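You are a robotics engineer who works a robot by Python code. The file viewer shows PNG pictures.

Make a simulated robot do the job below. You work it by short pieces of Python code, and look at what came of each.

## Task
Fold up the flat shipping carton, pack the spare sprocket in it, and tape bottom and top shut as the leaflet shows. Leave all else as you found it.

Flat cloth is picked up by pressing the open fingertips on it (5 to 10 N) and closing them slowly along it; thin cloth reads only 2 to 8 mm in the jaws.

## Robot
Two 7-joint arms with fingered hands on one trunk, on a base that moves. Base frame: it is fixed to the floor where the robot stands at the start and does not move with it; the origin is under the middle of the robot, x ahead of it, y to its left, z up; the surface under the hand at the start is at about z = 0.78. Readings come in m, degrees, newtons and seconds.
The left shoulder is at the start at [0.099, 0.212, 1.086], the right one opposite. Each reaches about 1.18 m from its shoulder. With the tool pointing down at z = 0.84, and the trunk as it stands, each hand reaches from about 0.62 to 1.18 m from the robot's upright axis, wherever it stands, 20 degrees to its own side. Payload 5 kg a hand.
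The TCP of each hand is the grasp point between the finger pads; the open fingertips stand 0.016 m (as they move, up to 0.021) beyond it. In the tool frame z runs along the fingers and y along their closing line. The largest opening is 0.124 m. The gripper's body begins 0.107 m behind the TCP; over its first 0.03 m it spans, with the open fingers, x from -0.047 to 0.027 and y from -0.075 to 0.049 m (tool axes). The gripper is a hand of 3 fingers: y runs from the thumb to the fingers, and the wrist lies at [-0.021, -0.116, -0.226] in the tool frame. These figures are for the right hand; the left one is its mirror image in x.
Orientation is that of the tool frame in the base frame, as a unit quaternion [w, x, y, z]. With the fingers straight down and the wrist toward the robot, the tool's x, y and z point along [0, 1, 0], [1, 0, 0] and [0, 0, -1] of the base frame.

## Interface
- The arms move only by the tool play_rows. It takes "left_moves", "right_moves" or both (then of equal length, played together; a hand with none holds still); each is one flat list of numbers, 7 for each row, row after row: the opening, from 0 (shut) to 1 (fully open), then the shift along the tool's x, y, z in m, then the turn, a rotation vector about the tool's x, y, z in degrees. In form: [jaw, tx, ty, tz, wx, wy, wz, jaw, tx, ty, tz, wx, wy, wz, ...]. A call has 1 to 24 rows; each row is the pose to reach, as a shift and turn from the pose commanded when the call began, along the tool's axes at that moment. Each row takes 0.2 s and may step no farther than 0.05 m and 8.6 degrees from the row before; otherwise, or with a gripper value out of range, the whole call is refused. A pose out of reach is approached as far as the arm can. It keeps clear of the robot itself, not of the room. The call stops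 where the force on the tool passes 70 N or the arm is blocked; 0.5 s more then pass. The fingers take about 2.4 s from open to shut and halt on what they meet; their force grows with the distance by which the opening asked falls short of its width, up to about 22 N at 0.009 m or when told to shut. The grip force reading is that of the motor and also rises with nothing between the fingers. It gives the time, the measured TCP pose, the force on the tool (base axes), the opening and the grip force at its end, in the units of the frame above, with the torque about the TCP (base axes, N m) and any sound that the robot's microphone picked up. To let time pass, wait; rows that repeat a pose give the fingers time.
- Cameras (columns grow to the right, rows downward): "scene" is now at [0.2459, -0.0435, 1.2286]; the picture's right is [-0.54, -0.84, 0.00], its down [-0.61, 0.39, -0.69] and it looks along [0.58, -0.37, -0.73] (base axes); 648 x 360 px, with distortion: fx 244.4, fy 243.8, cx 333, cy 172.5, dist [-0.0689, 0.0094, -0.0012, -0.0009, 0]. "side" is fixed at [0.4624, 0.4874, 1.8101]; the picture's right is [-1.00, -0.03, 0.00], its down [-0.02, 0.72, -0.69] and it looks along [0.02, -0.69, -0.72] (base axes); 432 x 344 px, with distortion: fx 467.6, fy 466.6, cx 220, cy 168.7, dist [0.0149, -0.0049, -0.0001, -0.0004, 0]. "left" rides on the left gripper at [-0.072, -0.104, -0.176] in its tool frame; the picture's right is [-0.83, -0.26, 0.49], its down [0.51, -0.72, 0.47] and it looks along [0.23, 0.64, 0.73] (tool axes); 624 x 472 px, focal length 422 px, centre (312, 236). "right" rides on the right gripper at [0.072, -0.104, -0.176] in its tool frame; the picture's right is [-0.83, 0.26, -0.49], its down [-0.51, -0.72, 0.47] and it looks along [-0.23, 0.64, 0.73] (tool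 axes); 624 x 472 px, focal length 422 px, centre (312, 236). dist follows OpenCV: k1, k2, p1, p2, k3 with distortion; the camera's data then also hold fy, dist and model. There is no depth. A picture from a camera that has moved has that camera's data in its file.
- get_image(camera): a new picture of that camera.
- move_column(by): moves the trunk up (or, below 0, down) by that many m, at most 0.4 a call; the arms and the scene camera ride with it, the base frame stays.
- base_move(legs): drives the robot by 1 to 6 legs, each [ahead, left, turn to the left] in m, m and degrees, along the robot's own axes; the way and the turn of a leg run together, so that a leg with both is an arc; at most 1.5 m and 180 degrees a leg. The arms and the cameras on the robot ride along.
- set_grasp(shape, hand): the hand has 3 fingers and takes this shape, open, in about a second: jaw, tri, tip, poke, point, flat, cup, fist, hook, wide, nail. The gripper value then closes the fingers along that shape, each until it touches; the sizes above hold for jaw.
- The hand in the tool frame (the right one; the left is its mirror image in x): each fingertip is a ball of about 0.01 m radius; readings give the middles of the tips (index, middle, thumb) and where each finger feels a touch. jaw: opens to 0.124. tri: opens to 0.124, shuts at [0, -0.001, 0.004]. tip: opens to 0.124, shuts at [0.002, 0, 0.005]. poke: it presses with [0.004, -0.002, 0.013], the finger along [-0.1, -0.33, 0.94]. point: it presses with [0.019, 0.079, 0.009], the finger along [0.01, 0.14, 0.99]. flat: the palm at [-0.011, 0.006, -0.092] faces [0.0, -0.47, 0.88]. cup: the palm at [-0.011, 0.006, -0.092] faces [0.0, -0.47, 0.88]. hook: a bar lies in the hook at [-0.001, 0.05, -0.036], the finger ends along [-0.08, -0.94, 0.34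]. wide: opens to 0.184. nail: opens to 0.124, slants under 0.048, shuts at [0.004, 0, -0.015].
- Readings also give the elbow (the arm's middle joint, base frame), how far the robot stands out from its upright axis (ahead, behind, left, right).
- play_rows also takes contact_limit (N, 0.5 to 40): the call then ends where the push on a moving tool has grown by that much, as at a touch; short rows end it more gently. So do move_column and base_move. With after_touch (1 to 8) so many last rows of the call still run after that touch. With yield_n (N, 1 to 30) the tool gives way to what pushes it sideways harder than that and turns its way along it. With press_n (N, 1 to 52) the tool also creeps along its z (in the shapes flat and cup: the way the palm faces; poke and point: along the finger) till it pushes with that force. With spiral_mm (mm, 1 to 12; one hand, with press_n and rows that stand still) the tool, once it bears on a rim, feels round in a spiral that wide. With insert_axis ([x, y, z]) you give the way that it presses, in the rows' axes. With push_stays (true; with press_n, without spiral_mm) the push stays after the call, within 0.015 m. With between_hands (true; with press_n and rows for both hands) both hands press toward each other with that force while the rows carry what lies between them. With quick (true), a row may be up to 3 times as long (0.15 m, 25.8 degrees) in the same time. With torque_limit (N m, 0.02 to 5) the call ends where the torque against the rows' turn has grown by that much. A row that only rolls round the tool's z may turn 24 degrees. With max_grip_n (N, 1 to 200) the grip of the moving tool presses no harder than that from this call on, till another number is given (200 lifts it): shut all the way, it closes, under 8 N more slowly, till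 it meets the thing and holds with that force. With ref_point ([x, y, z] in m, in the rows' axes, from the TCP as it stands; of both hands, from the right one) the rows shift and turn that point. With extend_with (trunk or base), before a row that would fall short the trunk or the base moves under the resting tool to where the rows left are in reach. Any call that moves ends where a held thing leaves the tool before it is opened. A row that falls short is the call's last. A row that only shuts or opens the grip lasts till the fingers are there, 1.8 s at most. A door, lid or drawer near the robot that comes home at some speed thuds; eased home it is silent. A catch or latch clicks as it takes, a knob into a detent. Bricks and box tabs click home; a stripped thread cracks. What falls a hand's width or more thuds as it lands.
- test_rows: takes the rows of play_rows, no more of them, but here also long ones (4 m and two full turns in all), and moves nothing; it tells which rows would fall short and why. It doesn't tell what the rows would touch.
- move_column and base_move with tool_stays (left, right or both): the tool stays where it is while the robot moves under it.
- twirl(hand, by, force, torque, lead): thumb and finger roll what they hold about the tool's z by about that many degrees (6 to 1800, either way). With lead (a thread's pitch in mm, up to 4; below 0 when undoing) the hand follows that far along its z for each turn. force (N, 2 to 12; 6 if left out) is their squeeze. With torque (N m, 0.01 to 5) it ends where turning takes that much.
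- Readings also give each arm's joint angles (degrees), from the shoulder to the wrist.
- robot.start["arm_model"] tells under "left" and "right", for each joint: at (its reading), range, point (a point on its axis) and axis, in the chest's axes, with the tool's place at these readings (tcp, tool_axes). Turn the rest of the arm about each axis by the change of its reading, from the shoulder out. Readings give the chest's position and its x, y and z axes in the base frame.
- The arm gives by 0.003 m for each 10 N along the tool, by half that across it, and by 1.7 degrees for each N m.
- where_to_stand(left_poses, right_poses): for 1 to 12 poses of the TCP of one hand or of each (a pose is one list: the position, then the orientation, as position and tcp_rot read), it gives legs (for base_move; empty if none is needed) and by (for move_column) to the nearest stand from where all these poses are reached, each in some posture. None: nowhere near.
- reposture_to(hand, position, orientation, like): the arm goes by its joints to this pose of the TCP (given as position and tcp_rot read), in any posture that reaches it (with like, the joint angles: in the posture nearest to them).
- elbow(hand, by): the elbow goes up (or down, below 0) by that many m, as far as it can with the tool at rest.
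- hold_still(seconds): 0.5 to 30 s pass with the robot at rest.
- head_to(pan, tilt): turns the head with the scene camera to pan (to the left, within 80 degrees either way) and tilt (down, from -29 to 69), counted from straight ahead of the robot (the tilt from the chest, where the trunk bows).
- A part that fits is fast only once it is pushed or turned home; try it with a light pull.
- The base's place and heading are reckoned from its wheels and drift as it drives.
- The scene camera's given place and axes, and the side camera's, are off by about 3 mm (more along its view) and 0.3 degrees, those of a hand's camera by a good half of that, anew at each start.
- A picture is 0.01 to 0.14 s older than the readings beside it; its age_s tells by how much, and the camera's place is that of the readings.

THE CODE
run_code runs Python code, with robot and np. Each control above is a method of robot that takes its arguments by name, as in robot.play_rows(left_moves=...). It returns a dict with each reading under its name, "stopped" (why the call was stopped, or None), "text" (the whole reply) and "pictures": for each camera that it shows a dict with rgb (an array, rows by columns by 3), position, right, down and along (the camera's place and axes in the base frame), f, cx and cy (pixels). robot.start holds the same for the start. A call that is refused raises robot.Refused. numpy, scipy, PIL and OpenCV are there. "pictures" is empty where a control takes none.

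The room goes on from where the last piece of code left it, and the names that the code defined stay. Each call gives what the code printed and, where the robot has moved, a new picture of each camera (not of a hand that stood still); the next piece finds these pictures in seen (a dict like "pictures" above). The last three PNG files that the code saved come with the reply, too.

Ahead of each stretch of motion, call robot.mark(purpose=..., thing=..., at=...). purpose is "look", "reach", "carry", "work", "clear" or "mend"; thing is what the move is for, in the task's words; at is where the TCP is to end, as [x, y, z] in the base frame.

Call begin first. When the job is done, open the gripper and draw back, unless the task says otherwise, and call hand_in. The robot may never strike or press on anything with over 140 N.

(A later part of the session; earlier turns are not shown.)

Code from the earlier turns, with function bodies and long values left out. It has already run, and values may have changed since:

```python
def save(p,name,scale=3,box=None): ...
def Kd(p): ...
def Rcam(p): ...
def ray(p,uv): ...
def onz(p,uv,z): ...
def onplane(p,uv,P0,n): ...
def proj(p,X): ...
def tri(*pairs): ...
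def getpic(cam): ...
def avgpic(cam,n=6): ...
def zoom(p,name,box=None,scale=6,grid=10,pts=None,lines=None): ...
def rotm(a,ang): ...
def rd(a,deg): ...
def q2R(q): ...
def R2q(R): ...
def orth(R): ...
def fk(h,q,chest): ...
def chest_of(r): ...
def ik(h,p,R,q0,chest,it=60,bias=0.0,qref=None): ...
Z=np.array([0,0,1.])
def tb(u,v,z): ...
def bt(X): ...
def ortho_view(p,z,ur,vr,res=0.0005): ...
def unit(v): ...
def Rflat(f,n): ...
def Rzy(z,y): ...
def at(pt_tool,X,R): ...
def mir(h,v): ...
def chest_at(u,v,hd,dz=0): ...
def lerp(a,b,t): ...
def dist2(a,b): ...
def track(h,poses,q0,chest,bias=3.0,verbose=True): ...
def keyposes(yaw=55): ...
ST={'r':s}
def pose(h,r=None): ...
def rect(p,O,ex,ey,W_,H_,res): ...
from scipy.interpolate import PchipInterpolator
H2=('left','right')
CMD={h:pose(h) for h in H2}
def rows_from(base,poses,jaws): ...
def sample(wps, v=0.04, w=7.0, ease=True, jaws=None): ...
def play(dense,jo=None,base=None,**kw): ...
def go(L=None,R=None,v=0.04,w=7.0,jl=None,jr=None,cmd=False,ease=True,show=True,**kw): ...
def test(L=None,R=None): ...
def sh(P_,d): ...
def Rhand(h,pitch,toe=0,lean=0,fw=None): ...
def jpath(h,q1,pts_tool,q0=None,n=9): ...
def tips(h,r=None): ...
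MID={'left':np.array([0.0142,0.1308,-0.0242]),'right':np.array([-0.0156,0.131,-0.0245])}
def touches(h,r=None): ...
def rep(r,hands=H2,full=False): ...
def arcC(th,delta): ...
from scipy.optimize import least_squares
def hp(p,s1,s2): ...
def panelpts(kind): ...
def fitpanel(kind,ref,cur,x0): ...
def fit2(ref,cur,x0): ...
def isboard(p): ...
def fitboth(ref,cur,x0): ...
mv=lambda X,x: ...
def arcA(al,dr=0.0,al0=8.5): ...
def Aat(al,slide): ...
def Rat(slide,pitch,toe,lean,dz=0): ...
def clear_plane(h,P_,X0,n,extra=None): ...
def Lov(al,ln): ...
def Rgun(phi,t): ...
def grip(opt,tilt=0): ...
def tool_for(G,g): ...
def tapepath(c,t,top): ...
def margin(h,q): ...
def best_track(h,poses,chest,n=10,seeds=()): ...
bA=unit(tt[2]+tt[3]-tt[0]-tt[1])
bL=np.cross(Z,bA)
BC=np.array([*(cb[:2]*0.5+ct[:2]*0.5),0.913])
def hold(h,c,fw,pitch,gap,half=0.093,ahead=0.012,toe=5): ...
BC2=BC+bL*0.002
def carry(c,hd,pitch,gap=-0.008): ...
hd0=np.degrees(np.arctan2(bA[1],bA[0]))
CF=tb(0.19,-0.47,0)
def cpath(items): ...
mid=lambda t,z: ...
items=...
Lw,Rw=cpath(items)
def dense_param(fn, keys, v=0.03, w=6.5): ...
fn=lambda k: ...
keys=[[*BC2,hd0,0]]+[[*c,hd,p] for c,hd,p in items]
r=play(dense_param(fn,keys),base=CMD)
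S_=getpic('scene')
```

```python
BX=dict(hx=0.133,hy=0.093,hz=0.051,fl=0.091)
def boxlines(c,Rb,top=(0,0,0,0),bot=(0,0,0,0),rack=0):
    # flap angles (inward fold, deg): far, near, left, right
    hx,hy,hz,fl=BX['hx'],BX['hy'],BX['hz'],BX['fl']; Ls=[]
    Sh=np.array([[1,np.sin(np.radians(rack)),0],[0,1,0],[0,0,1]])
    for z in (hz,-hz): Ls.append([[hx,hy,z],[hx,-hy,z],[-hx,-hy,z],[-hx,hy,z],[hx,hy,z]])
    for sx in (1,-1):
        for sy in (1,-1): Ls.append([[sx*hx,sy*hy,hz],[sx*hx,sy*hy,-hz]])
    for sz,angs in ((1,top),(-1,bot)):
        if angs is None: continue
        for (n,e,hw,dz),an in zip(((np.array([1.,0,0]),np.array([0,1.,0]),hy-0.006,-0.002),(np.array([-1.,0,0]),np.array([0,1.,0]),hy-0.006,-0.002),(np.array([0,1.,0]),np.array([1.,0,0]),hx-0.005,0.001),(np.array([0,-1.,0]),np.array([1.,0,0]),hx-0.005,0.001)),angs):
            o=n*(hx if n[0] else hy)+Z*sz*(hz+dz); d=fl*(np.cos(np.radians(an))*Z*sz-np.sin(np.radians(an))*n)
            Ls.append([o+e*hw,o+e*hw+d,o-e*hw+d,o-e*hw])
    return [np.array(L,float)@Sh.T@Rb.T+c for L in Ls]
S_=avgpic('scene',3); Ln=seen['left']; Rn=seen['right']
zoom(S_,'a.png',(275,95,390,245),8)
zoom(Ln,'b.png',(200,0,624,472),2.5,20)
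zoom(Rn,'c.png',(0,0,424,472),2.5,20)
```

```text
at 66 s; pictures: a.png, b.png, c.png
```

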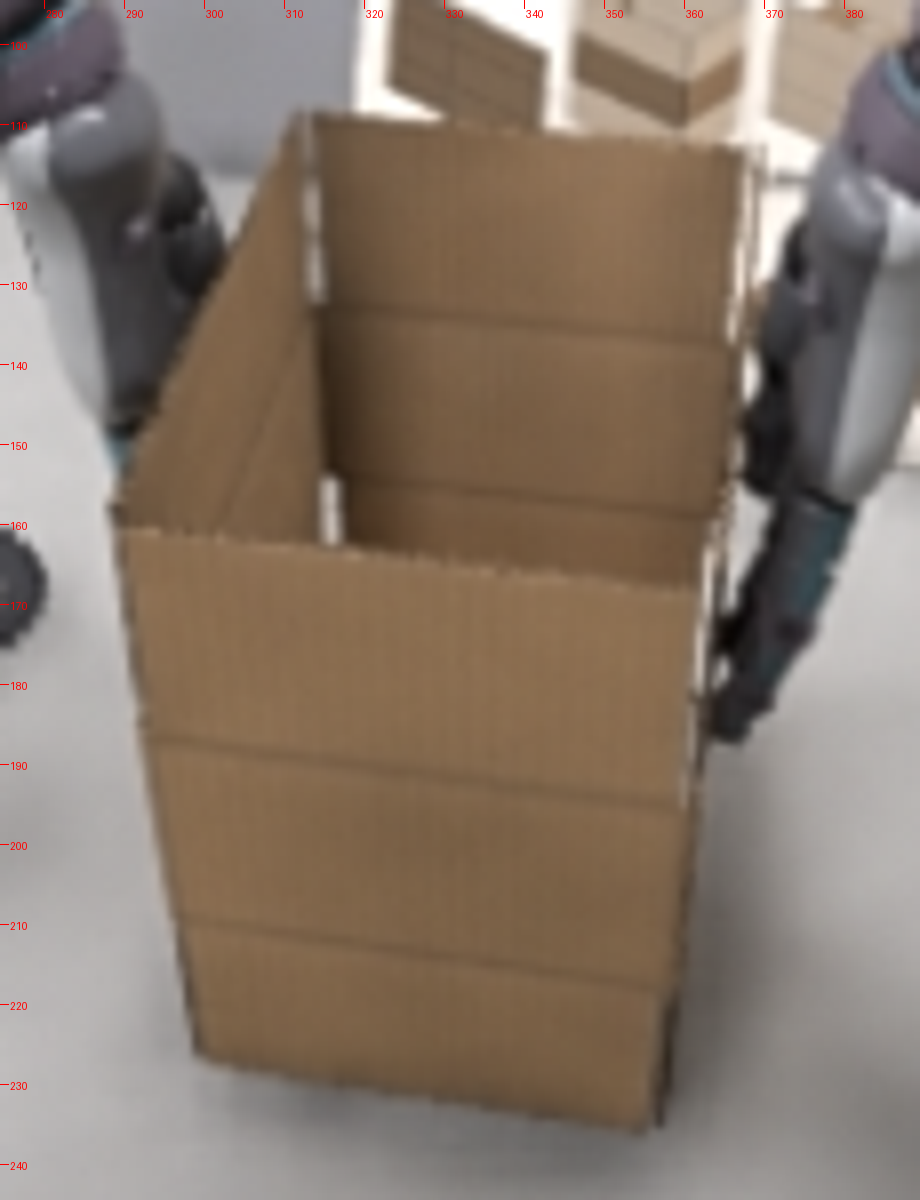

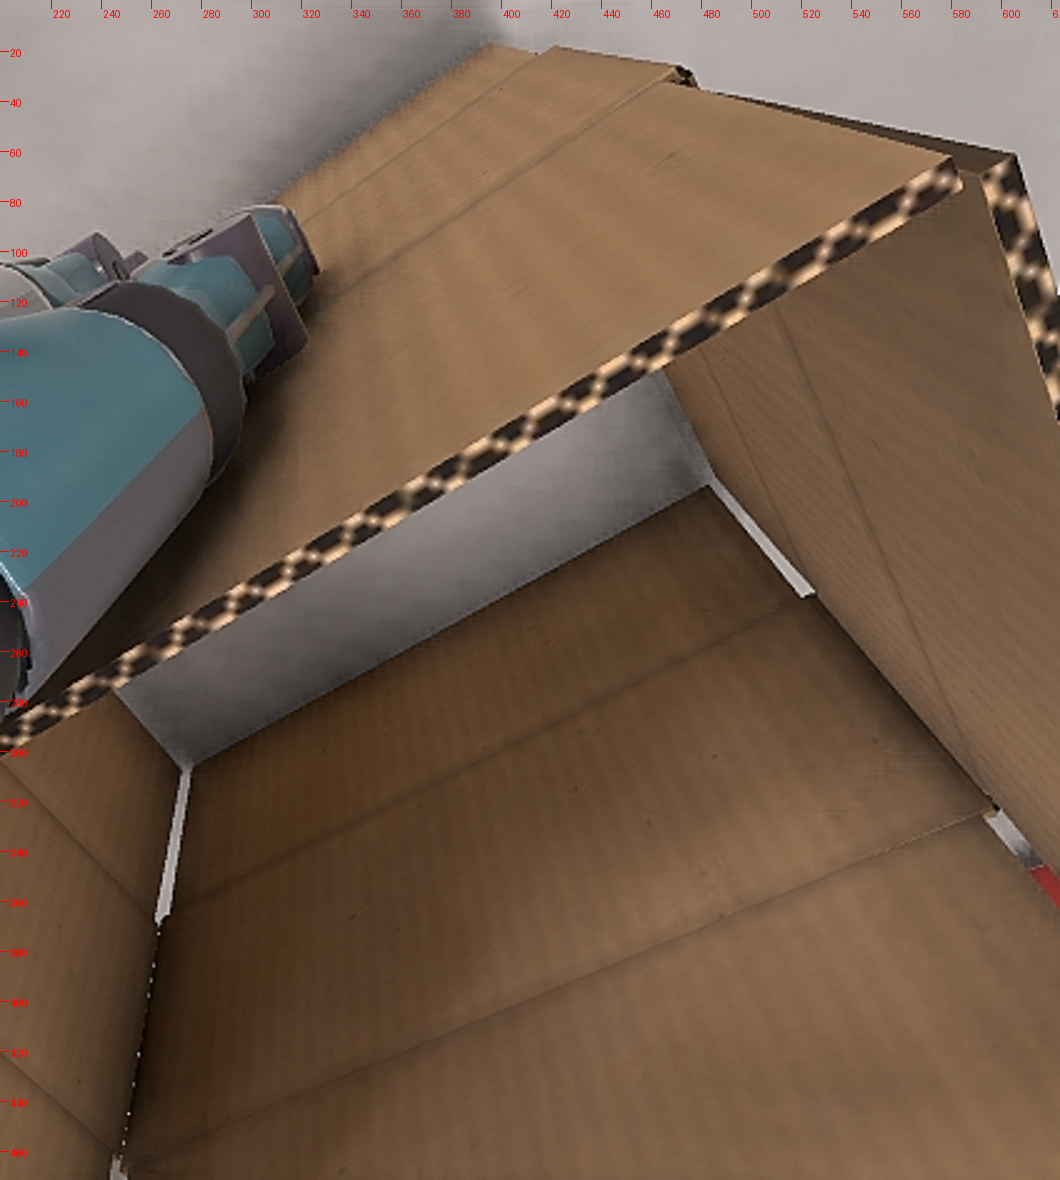

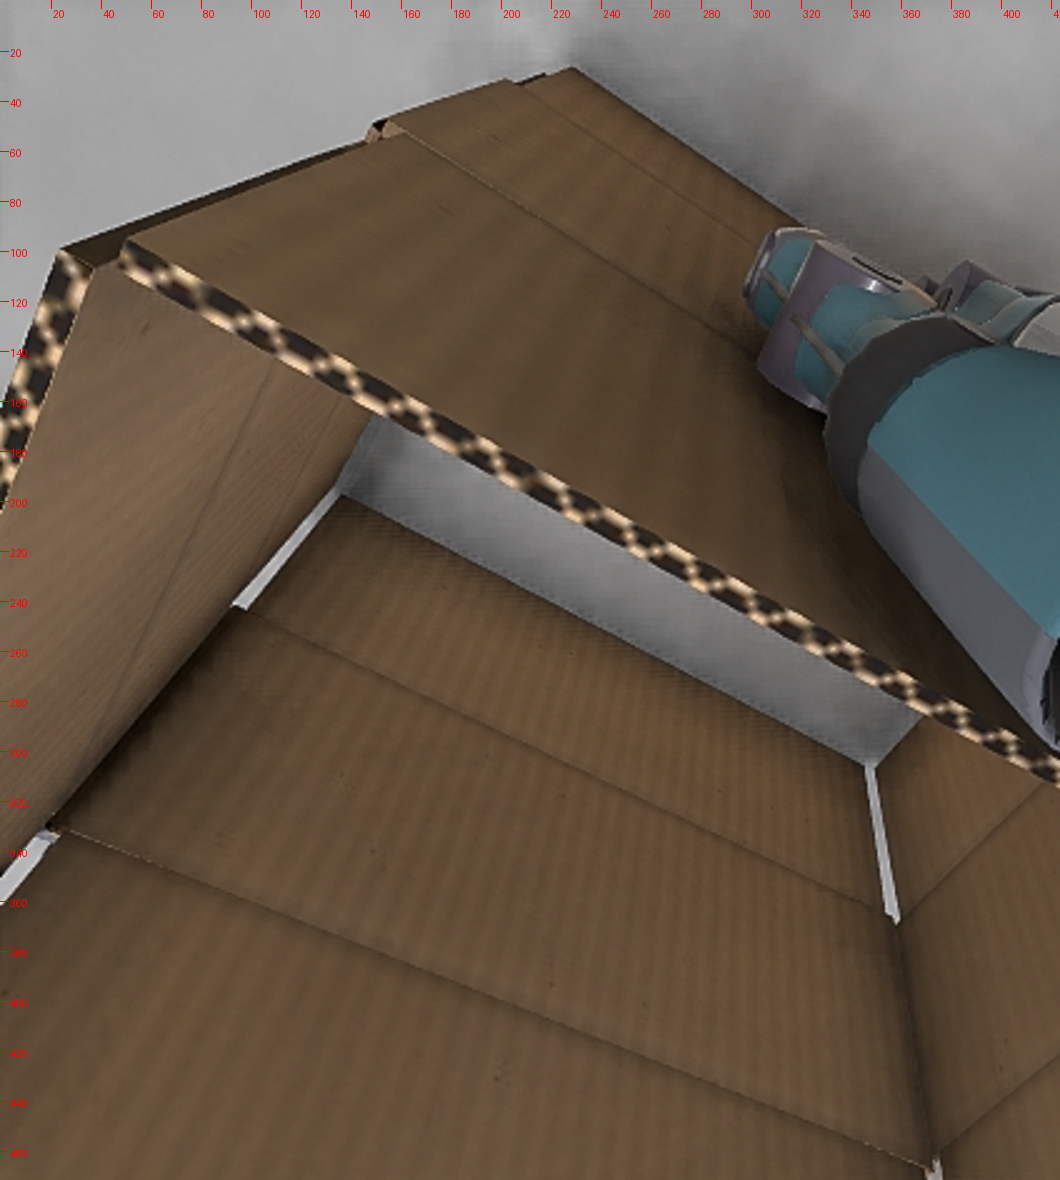

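```python
def model_pts(d):
    hx,hy,hz,fl=d; zs=hz-0.002+fl; zl=hz+0.001+fl
    return [(S_,(289.8,160.8),(-hx,hy-.006,zs)),(S_,(362.5,168),(-hx,-hy+.006,zs)),(S_,(314,108.8),(hx,hy-.006,zs)),(S_,(367.4,113),(hx,-hy+.006,zs)),
    (S_,(300.4,226.8),(-hx,hy-.006,-zs)),(S_,(355.4,236.3),(-hx,-hy+.006,-zs)),(S_,(292.4,186.4),(-hx,hy,hz-.002)),(S_,(361.6,195.3),(-hx,-hy,hz-.002)),(S_,(296.5,209.3),(-hx,hy,-hz+.002)),(S_,(359.5,218.4),(-hx,-hy,-hz+.002)),
    (Ln,(580.3,61.5),(hx-.006,hy,zl)),(Ln,(605.9,61.1),(hx,hy-.006,zs)),(Ln,(396.3,16.7),(hx-.006,hy,-zl)),(Ln,(482.7,193.5),(hx-.006,-hy+.003,-zl)),(Ln,(275.5,306.7),(-hx+.006,-hy+.003,-zl)),
    (Rn,(51.5,95.1),(hx-.006,-hy,zl)),(Rn,(23.5,98.7),(hx,-hy+.006,zs)),(Rn,(228.7,26.3),(hx-.006,-hy,-zl)),(Rn,(136.3,197.5),(hx-.006,hy-.003,-zl)),(Rn,(346.3,304.7),(-hx+.006,hy-.003,-zl))]
def res(x):
    Rb=rd(Z,x[3])@rd([0,1,0],x[4])@rd([1,0,0],x[5]); Sh=np.array([[1,np.sin(np.radians(x[6])),0],[0,1,0],[0,0,1]]); out=[]
    for p,uv,X in model_pts(x[7:]):
        Xw=Rb@Sh@np.array(X)+x[:3]; out+=list((proj(p,Xw)-uv)*np.linalg.norm(Xw-p['position'])/p['f']*1000)
    return np.array(out)
o=least_squares(res,[*CF[:2],0.92,-21,0,0,0,0.133,0.093,0.051,0.091]); print(o.x,bt(o.x[:3])); print(np.round(o.fun,1))
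```

```text
[  0.4423  -0.471    0.9217 -20.0539   0.5012   0.0095   2.7083   0.1317   0.0916   0.0487   0.0887] [ 0.1956 -0.4679  0.9217]
[ 1.3 -2.5  0.1  1.7 -3.2 -0.3 -1.3  2.3  0.1  2.6 -1.   0.7 -1.  -1.2  1.1  1.2 -2.5 -0.9 -0.7  1.  -1.3  0.8 -1.3  2.7 -1.4  3.9 -3.2  2.3  0.6
  4.3 -2.5 -1.5 -2.  -1.2 -3.9  1.7 -4.3 -2.5 -4.3 -2.2]
at 66 s; pictures: none, as the robot has not moved
```

```python
BX=dict(hx=0.133,hy=0.093,hz=0.0505,fl=0.090)
class Box:
    def __init__(s,c,hd,top): s.c=np.array([c[0],c[1],0.]); s.hd=hd; s.x=rd(Z,hd)@np.array([1.,0,0]); s.y=np.cross(Z,s.x); s.top=top
    def P(s,x,y,z): return s.c+s.x*x+s.y*y+Z*(s.top+z)
    def inv(s,X): d=np.array(X)-s.c; return np.array([d@s.x,d@s.y,X[2]-s.top])
bx=Box([0.4423,-0.471],-20.3,0.972)
IDX={'left':np.array([-0.0151,0.1165,-0.028]),'right':np.array([0.0164,0.1179,-0.0307])}
def shortpose(bx,h,side,beta,gap=0.0,pitch=72,r=0.073,yo=0.008,toe=6):
    # side +1 far, -1 near
    R=Rhand(h,pitch,toe,0,bx.x); b=np.radians(beta)
    d=-side*np.sin(b)*bx.x+np.cos(b)*Z; n=side*np.cos(b)*bx.x+np.sin(b)*Z
    D=R@(IDX[h]-MID[h]); wgt=1/(1+np.exp((D@n)/0.004))
    X=bx.P(side*(BX['hx']-0.002),yo if h=='left' else -yo,-0.003)+d*(r-wgt*max(0,D@d))+n*(0.0125+gap+max(0,-D@n))
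    return at(MID[h],X,R)
def tippose(bx,h,x,y,z,pitch,toe=6,lean=0): return at(MID[h],bx.P(x,y,z),Rhand(h,pitch,toe,lean,bx.x))
for h in H2: print(bx.inv(tips(h)[1]))
La=[tippose(bx,'left',0.0,0.135,-0.068,90),tippose(bx,'left',0.10,0.145,0.04,78),tippose(bx,'left',0.168,0.10,0.088,72),shortpose(bx,'left',1,0,0.02)]
Ra=[tippose(bx,'right',-0.03,-0.135,-0.068,90),tippose(bx,'right',-0.14,-0.145,0.02,78),tippose(bx,'right',-0.198,-0.10,0.05,72),shortpose(bx,'right',-1,0,0.02)]
Lf=[shortpose(bx,'left',1,b) for b in (0,30,60,90,126)];Rf=[shortpose(bx,'right',-1,b) for b in (0,30,60,90,126)]
for P_ in Rf: print(bx.inv(P_[0]+P_[1]@MID['right']),bx.inv(P_[0]+P_[1]@IDX['right']))
test(La+Lf,Ra+Rf)
_=track('left',La+Lf,ST['r']['left_joint angles'],chest_of(ST['r']))
```

```text
[-0.0178  0.0988 -0.0775]
[-0.0244 -0.1024 -0.0758]
[-0.1695 -0.008   0.0464] [-0.1435 -0.0088  0.07  ]
[-0.1302 -0.008   0.0447] [-0.1042 -0.0088  0.0684]
[-0.078 -0.008  0.042] [-0.052  -0.0088  0.0657]
[-0.0581 -0.008   0.0095] [-0.0321 -0.0088  0.0332]
[-0.0646 -0.008  -0.0358] [-0.0386 -0.0088 -0.0121]
every row is in reach
left fingertips at the last pose, as now bent (base frame): [[0.526, -0.498, 0.96], [0.502, -0.492, 0.938], [0.544, -0.495, 1.023]]
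right fingertips at the last pose, as now bent (base frame): [[0.406, -0.46, 0.961], [0.382, -0.448, 0.938], [0.416, -0.474, 1.025]]
l [ 84.  32. -45.  83.  86. -95. 123.] err 0.000 elbow [-0.21 -0.09  1.07] wrist [ 0.18 -0.24  1.21]
l [ 97.  31. -50.  75.  88. -89. 117.] err 0.000 elbow [-0.17 -0.09  1.15] wrist [ 0.22 -0.23  1.31]
l [103.  24. -53.  67.  86. -84. 114.] err 0.000 elbow [-0.13 -0.13  1.19] wrist [ 0.26 -0.27  1.35]
l [102.  20. -57.  70.  84. -80. 121.] err 0.000 elbow [-0.11 -0.17  1.18] wrist [ 0.26 -0.36  1.33]
l [102.  22. -58.  75.  85. -80. 123.] err 0.000 elbow [-0.12 -0.15  1.18] wrist [ 0.24 -0.37  1.33]
l [101.  26. -59.  83.  85. -79. 128.] err 0.000 elbow [-0.14 -0.12  1.17] wrist [ 0.2  -0.37  1.33]
l [ 99.  29. -60.  90.  85. -77. 131.] err 0.000 elbow [-0.16 -0.1   1.16] wrist [ 0.17 -0.37  1.3 ]
l [ 96.  31. -62.  93.  83. -74. 132.] err 0.000 elbow [-0.17 -0.09  1.14] wrist [ 0.15 -0.37  1.27]
l [ 93.  31. -63.  91.  82. -71. 130.] err 0.000 elbow [-0.18 -0.09  1.12] wrist [ 0.16 -0.37  1.22]
at 66 s; pictures: scene, side
```

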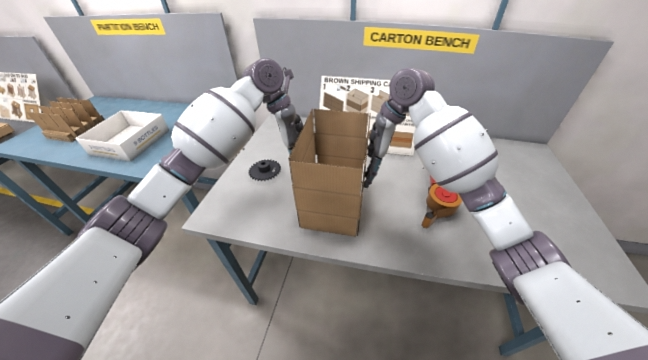

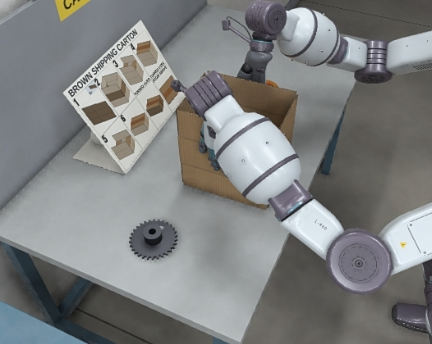

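```python
robot.mark(purpose='reach',thing='carton: bottom short flaps',at=[float(x) for x in La[-1][0]])
go(L=[sh(pose('left'),bx.y*0.018)]+La,R=[sh(pose('right'),-bx.y*0.018)]+Ra,v=0.03)
S_=avgpic('scene',2); Rb=rd(Z,bx.hd)
zoom(S_,'a.png',(270,80,400,245),6,10,lines=boxlines(bx.P(0,0,-0.0505),Rb))
D_=avgpic('side',2); zoom(D_,'b.png',(160,50,320,220),5,10,lines=boxlines(bx.P(0,0,-0.0505),Rb))
```

```text
l t=69.1 p [0.5544, -0.5796, 1.157] F [-0.6, 0.0, -0.9] M [0.01, -0.04, -0.02] w 0.0 g 0.1 q [ 96  14 -42  70  73 -89 119]
r t=69.1 p [0.2693, -0.3373, 1.1353] F [0.5, -1.2, -0.4] M [-0.02, 0.0, -0.01] w 0.0 g 0.1 q [  73   20  -37  133   57 -106  170]
at 69 s; pictures: scene, right, left, side, a.png, b.png
```

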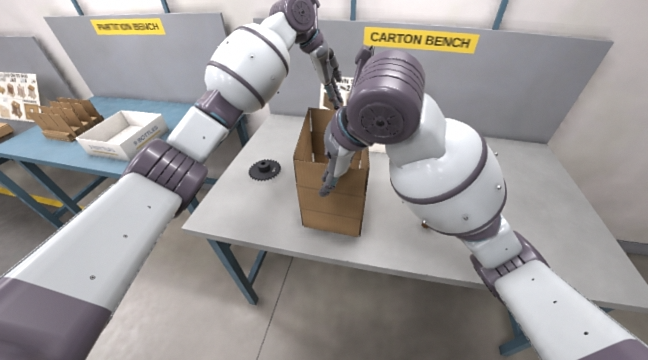

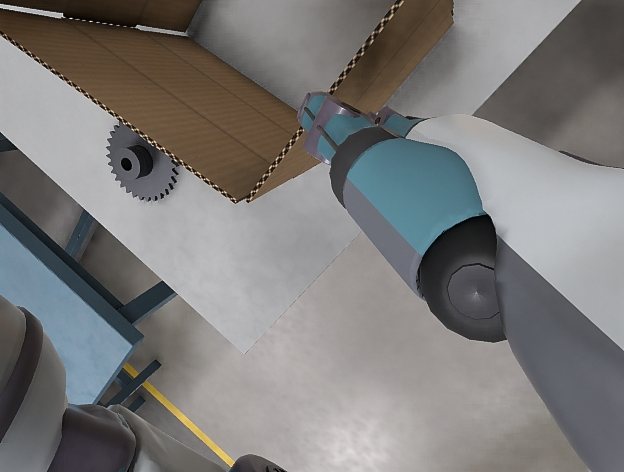

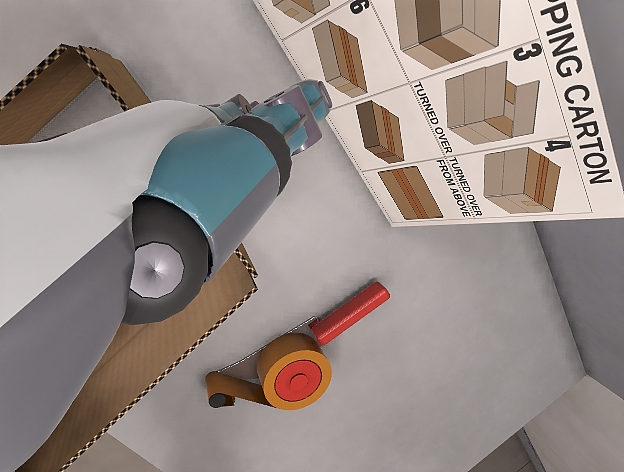

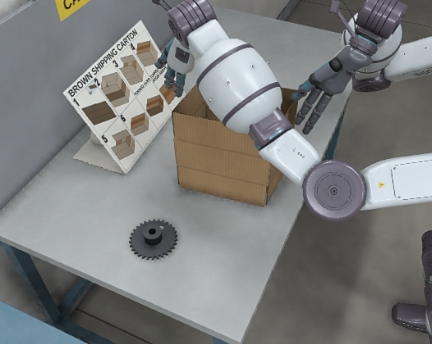

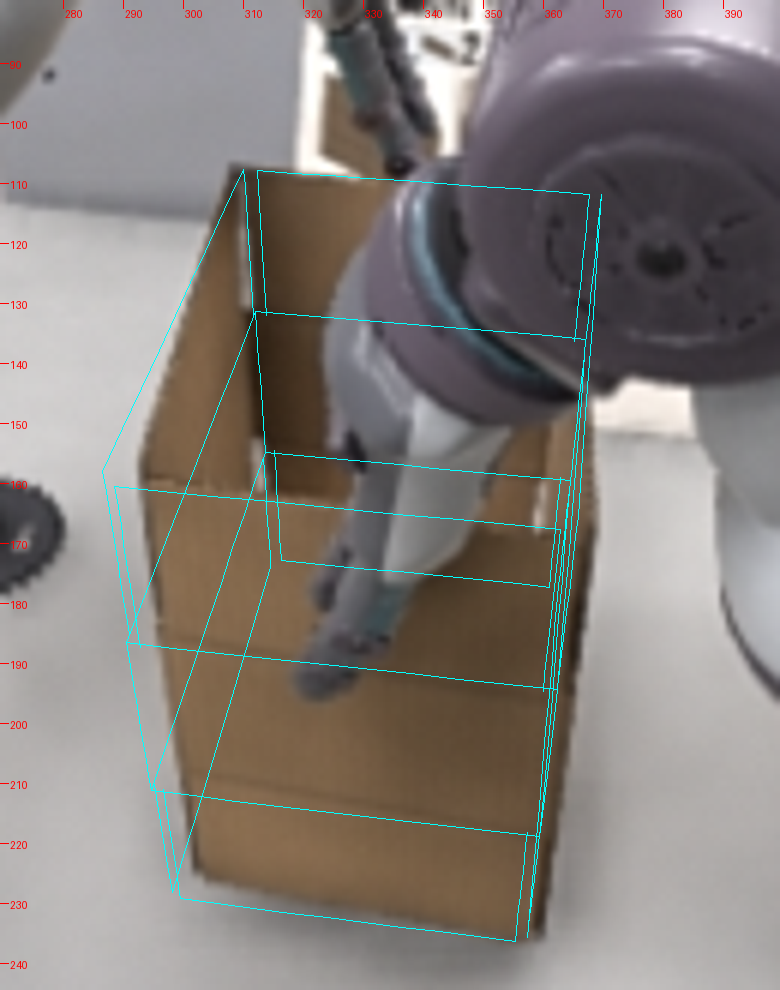

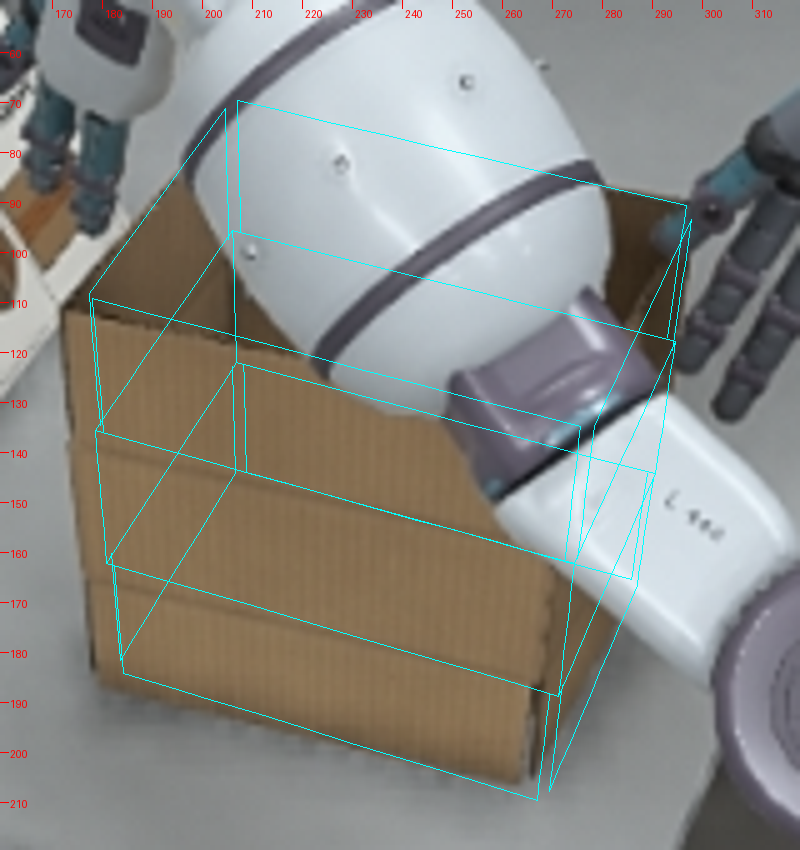

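```python
Lg0=seen['left']; Rs0=seen['right']
robot.mark(purpose='work',thing='carton: fold the bottom short flaps in',at=[float(x) for x in Lf[-1][0]])
fnS=lambda k:{'left':shortpose(bx,'left',1,k[0],k[1]),'right':shortpose(bx,'right',-1,k[0],k[1])}
r=play(dense_param(fnS,[[0,0.02],[2,0.0],[25,0],[50,0],[75,0]],v=0.014)); rep(r)
```

```text
l t=71.7 p [0.4593, -0.5461, 1.1142] F [1.7, -0.6, 5.2] M [0.13, -0.39, -0.17] w 0.0 g 0.0 q [ 86  22 -42  92  72 -89 128]
   touch [None, array([ 0.5027, -0.4849,  0.9904]), None]
r t=71.7 p [0.3831, -0.3825, 1.1139] F [-2.7, 0.9, 3.2] M [-0.09, 0.31, -0.21] w 0.119 g 0.1 q [  75   21  -36  116   56 -100  157]
   touch [None, array([ 0.3849, -0.4611,  0.9944]), None]
at 72 s; pictures: scene, right, left, side
```

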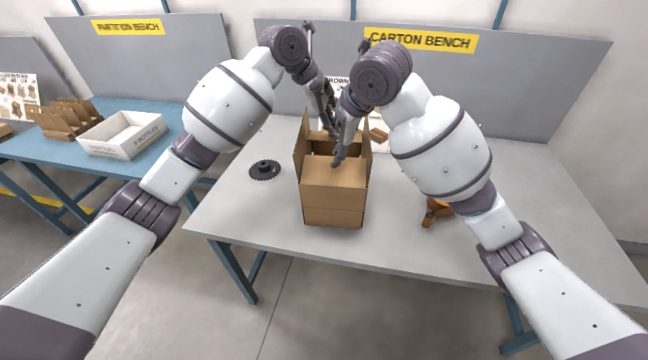

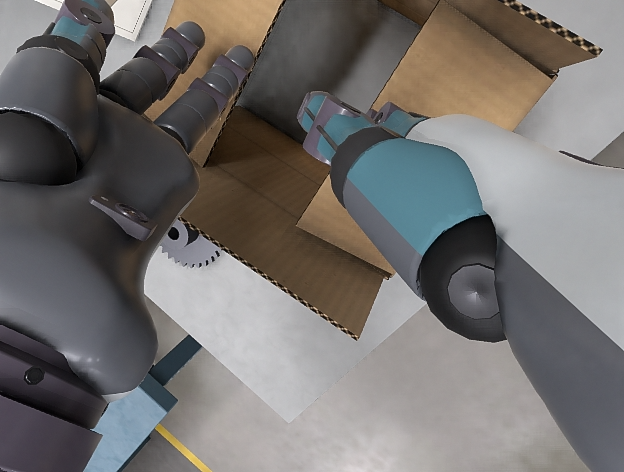

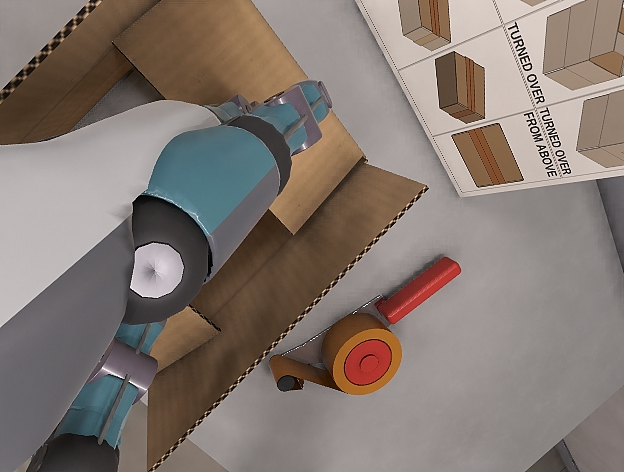

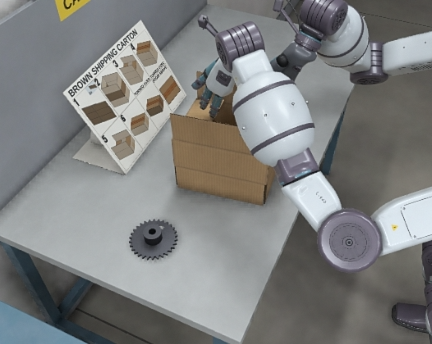

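```python
S_=avgpic('scene',2)
zoom(S_,'a.png',(270,90,400,245),7,10)
D_=avgpic('side',2); zoom(D_,'b.png',(160,90,290,220),7,10)
zoom(seen['left'],'c.png',(0,0,460,472),2.2,20)
print(bx.inv(tips('left')[1]),bx.inv(tips('right')[1]))
```

```text
[0.0634 0.0044 0.0313] [-0.0651 -0.009   0.0318]
at 72 s; pictures: a.png, b.png, c.png
```

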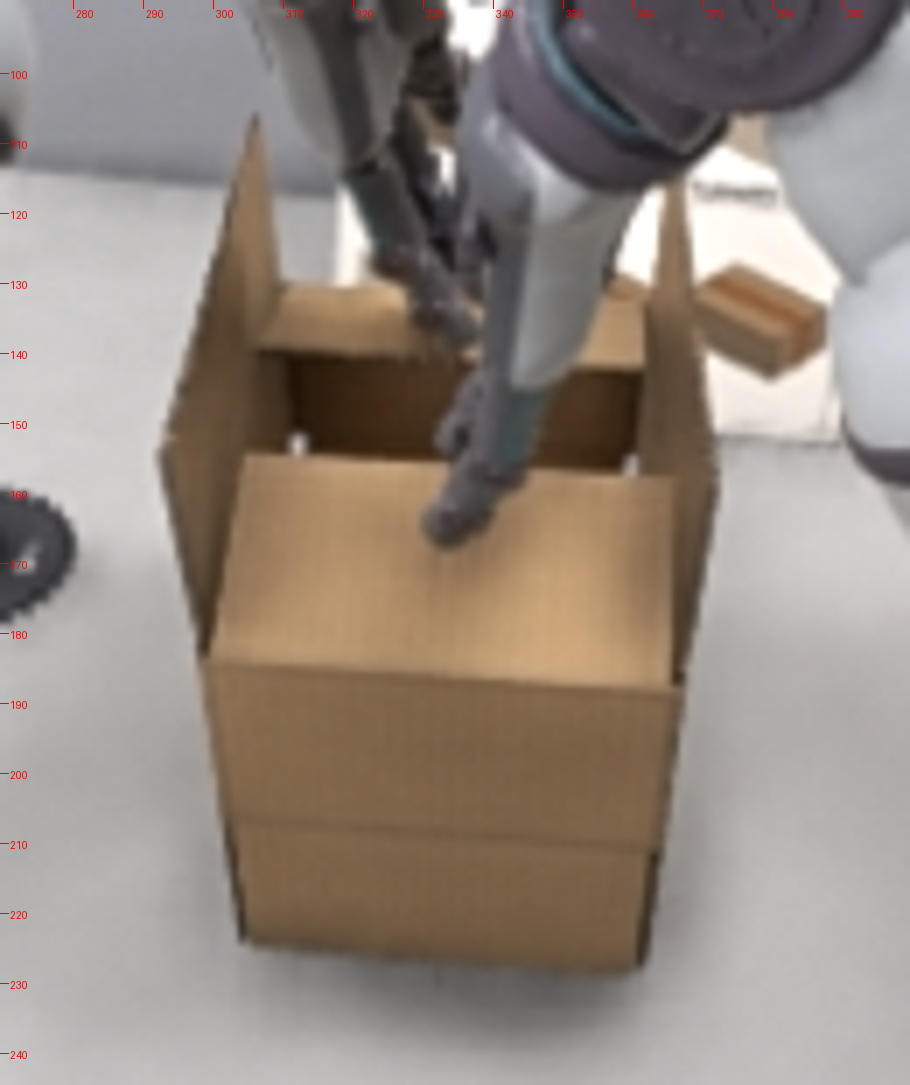

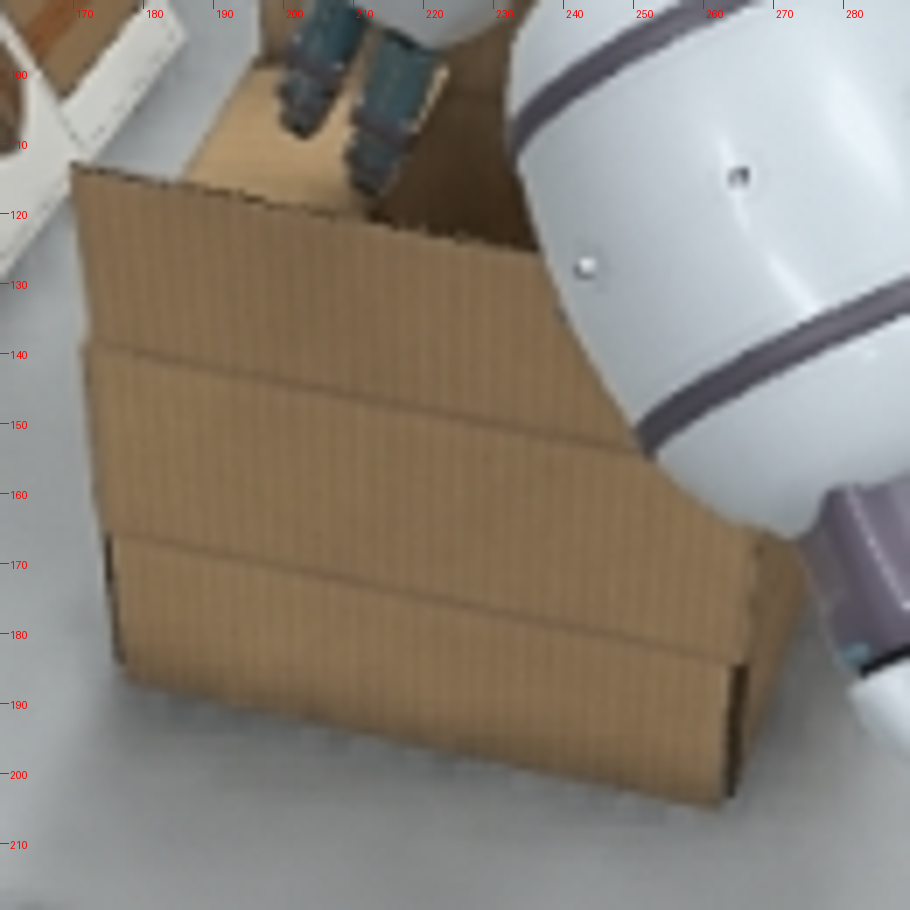

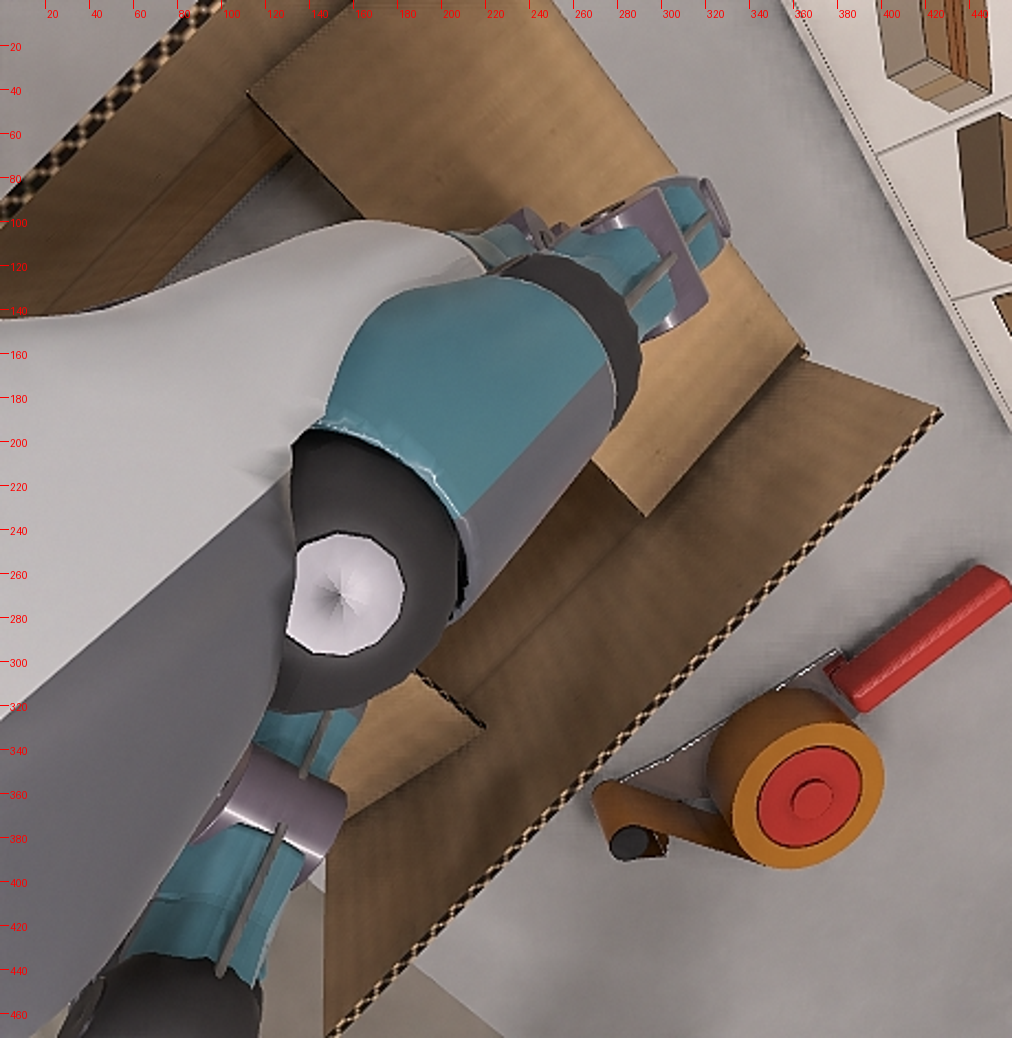

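```python
def fitbox(obs,b0,rack=True,ztop=False):
    def res(x):
        b=Box(x[:2],x[2],x[4]); out=[]
        for p,uv,X in obs:
            Xw=b.P(X[0]+X[1]*np.sin(np.radians(x[3])),X[1],X[2]); out+=list((proj(p,Xw)-uv)*np.linalg.norm(Xw-p['position'])/p['f']*1000)
        return np.r_[out,x[3]*(0.1 if rack else 100),(x[4]-b0.top)*(10 if ztop else 1e5)]
    o=least_squares(res,[*b0.c[:2],b0.hd,0,b0.top]); print(o.x,bt([*o.x[:2],0])[:2],'res',np.round(o.fun[:-2],1)); return Box(o.x[:2],o.x[2],o.x[4])
hx,hy=0.133,0.093
b2=fitbox([(S_,(298.8,183.5),(-hx,hy,-.002)),(S_,(367.1,187.8),(-hx,-hy,-.002)),(S_,(302.1,206.2),(-hx,hy,-.1)),(S_,(363.8,211.4),(-hx,-hy,-.1)),(S_,(309.4,130.5),(hx,hy-.006,-.002)),(seen['left'],(366.8,158.6),(hx,-hy,-.002))],bx)
print(b2.inv(tips('left')[1]),b2.inv(tips('right')[1]))
```

```text
[  0.4631  -0.4758 -13.1039   3.9591   0.972 ] [ 0.2167 -0.4647] res [-3.5 -1.   3.4 -0.2 -3.9  2.5  3.5  0.5 -0.5 -4.1  1.3  0.3]
[ 0.0421 -0.0036  0.0313] [-0.0871 -0.0009  0.0318]
at 72 s; pictures: none, as the robot has not moved
```

```python
b2=Box([0.462,-0.4758],-14.5,0.972)
def sp(h,beta,r):
    P_=shortpose(b2,h,1 if h=='left' else -1,beta,0,r=r,yo=0.0 ); X=P_[0]+P_[1]@MID[h]
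    return at(MID[h],X,Rhand(h,72,6,0,bx.x))
print(b2.inv(sp('right',66,0.047)[0]+sp('right',66,0.047)[1]@MID['right']))
go(L=[sp('left',78,0.08),sp('left',80,0.068),sp('left',88,0.068),sp('left',97,0.068)],R=[pose('right'),pose('right'),sp('right',84,0.052),sp('right',97,0.052)],v=0.008)
S_=avgpic('scene',2)
zoom(S_,'a.png',(270,90,400,245),5,10)
print(b2.inv(tips('left')[1]),b2.inv(tips('right')[1]))
```

```text
[-0.095  -0.      0.0267]
l t=73.8 p [0.4758, -0.5502, 1.083] F [1.0, -1.2, 3.0] M [0.08, -0.1, -0.03] w 0.0 g 0.0 q [ 85  21 -42  88  70 -88 126]
   touch [None, array([ 0.5192, -0.4838,  0.9601]), None]
r t=73.8 p [0.395, -0.3822, 1.0851] F [-0.8, 0.3, 3.2] M [-0.26, 0.13, -0.08] w 0.119 g 0.1 q [ 73  21 -37 115  54 -97 154]
   touch [None, array([ 0.3871, -0.4596,  0.9615]), None]
[ 0.0601  0.003  -0.0001] [-0.0741 -0.      0.0015]
at 74 s; pictures: scene, right, left, side, a.png
```

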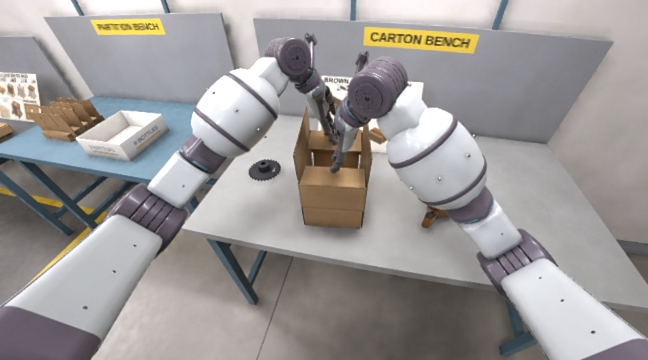

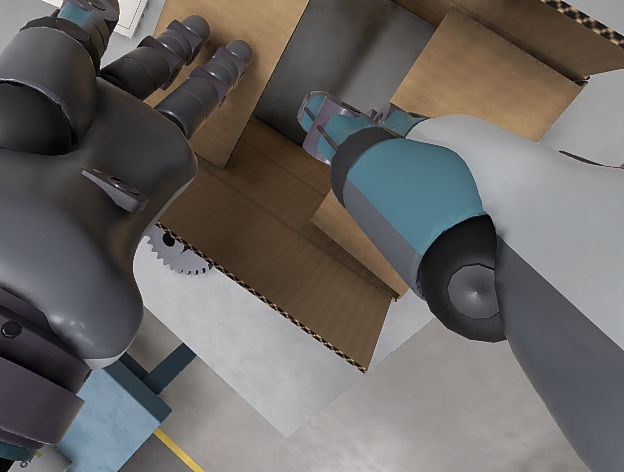

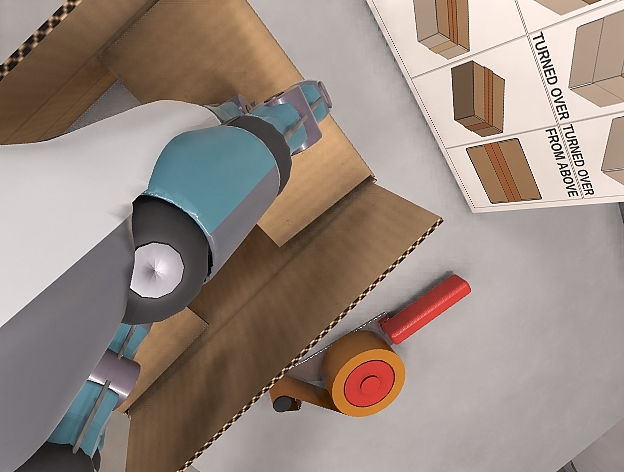

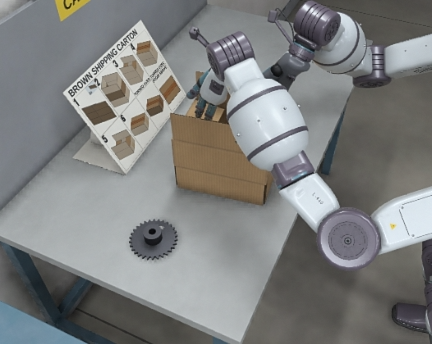

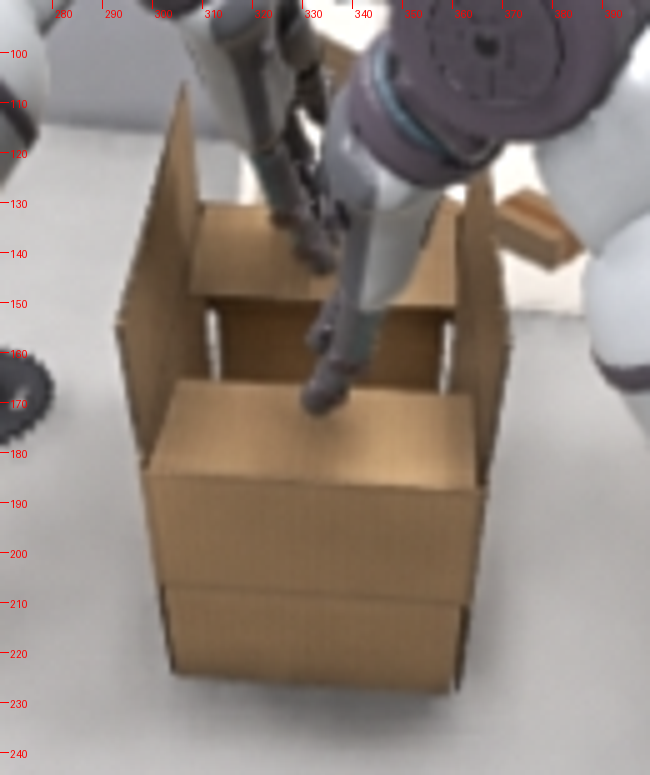

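```python
go(L=[sp('left',b,0.068) for b in (112,130)],R=[sp('right',b,0.054) for b in (112,130)],v=0.012,cmd=True)
robot.mark(purpose='reach',thing='carton: bottom long flaps',at=[float(x) for x in b2.P(0,0.13,0.16)])
b3=Box([0.462,-0.4758],-13.5,0.972)
go(L=[sp('left',100,0.068),tippose(b3,'left',0.06,0.015,0.06,70),tippose(b3,'left',0.045,0.06,0.118,64),tippose(b3,'left',0.035,0.125,0.115,58,12),tippose(b3,'left',0.03,0.135,0.075,55,15)],
   R=[sp('right',100,0.054),tippose(b3,'right',-0.07,-0.015,0.06,70),tippose(b3,'right',-0.06,-0.06,0.118,64),tippose(b3,'right',-0.04,-0.125,0.115,58,12),tippose(b3,'right',-0.03,-0.135,0.075,55,15)],v=0.03,cmd=True)
S_=avgpic('scene',2)
zoom(S_,'a.png',(270,90,400,245),7,10)
```

```text
l t=75.2 p [0.4828, -0.5525, 1.0451] F [-2.1, 0.4, 4.3] M [0.34, -0.17, 0.18] w 0.0 g 0.1 q [ 83  21 -43  86  69 -86 124]
   touch [array([ 0.5587, -0.4982,  0.9486]), array([ 0.5317, -0.4918,  0.9261]), None]
r t=75.2 p [0.3916, -0.3806, 1.0541] F [0.8, -0.6, 2.8] M [-0.29, -0.07, 0.05] w 0.119 g 0.1 q [ 70  22 -38 115  53 -94 153]
   touch [None, array([ 0.3867, -0.4581,  0.9305]), None]
l t=78.2 p [0.4531, -0.3898, 1.1525] F [-0.6, -0.4, -1.2] M [-0.04, 0.02, 0.01] w 0.1187 g 0.0 q [ 73  39 -28 108  75 -78 122]
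r t=78.2 p [0.3603, -0.5351, 1.1516] F [0.4, 0.0, -0.4] M [0.02, 0.03, 0.02] w 0.119 g 0.0 q [ 64  36 -18 120  69 -84 126]
at 78 s; pictures: scene, right, left, side, a.png
```

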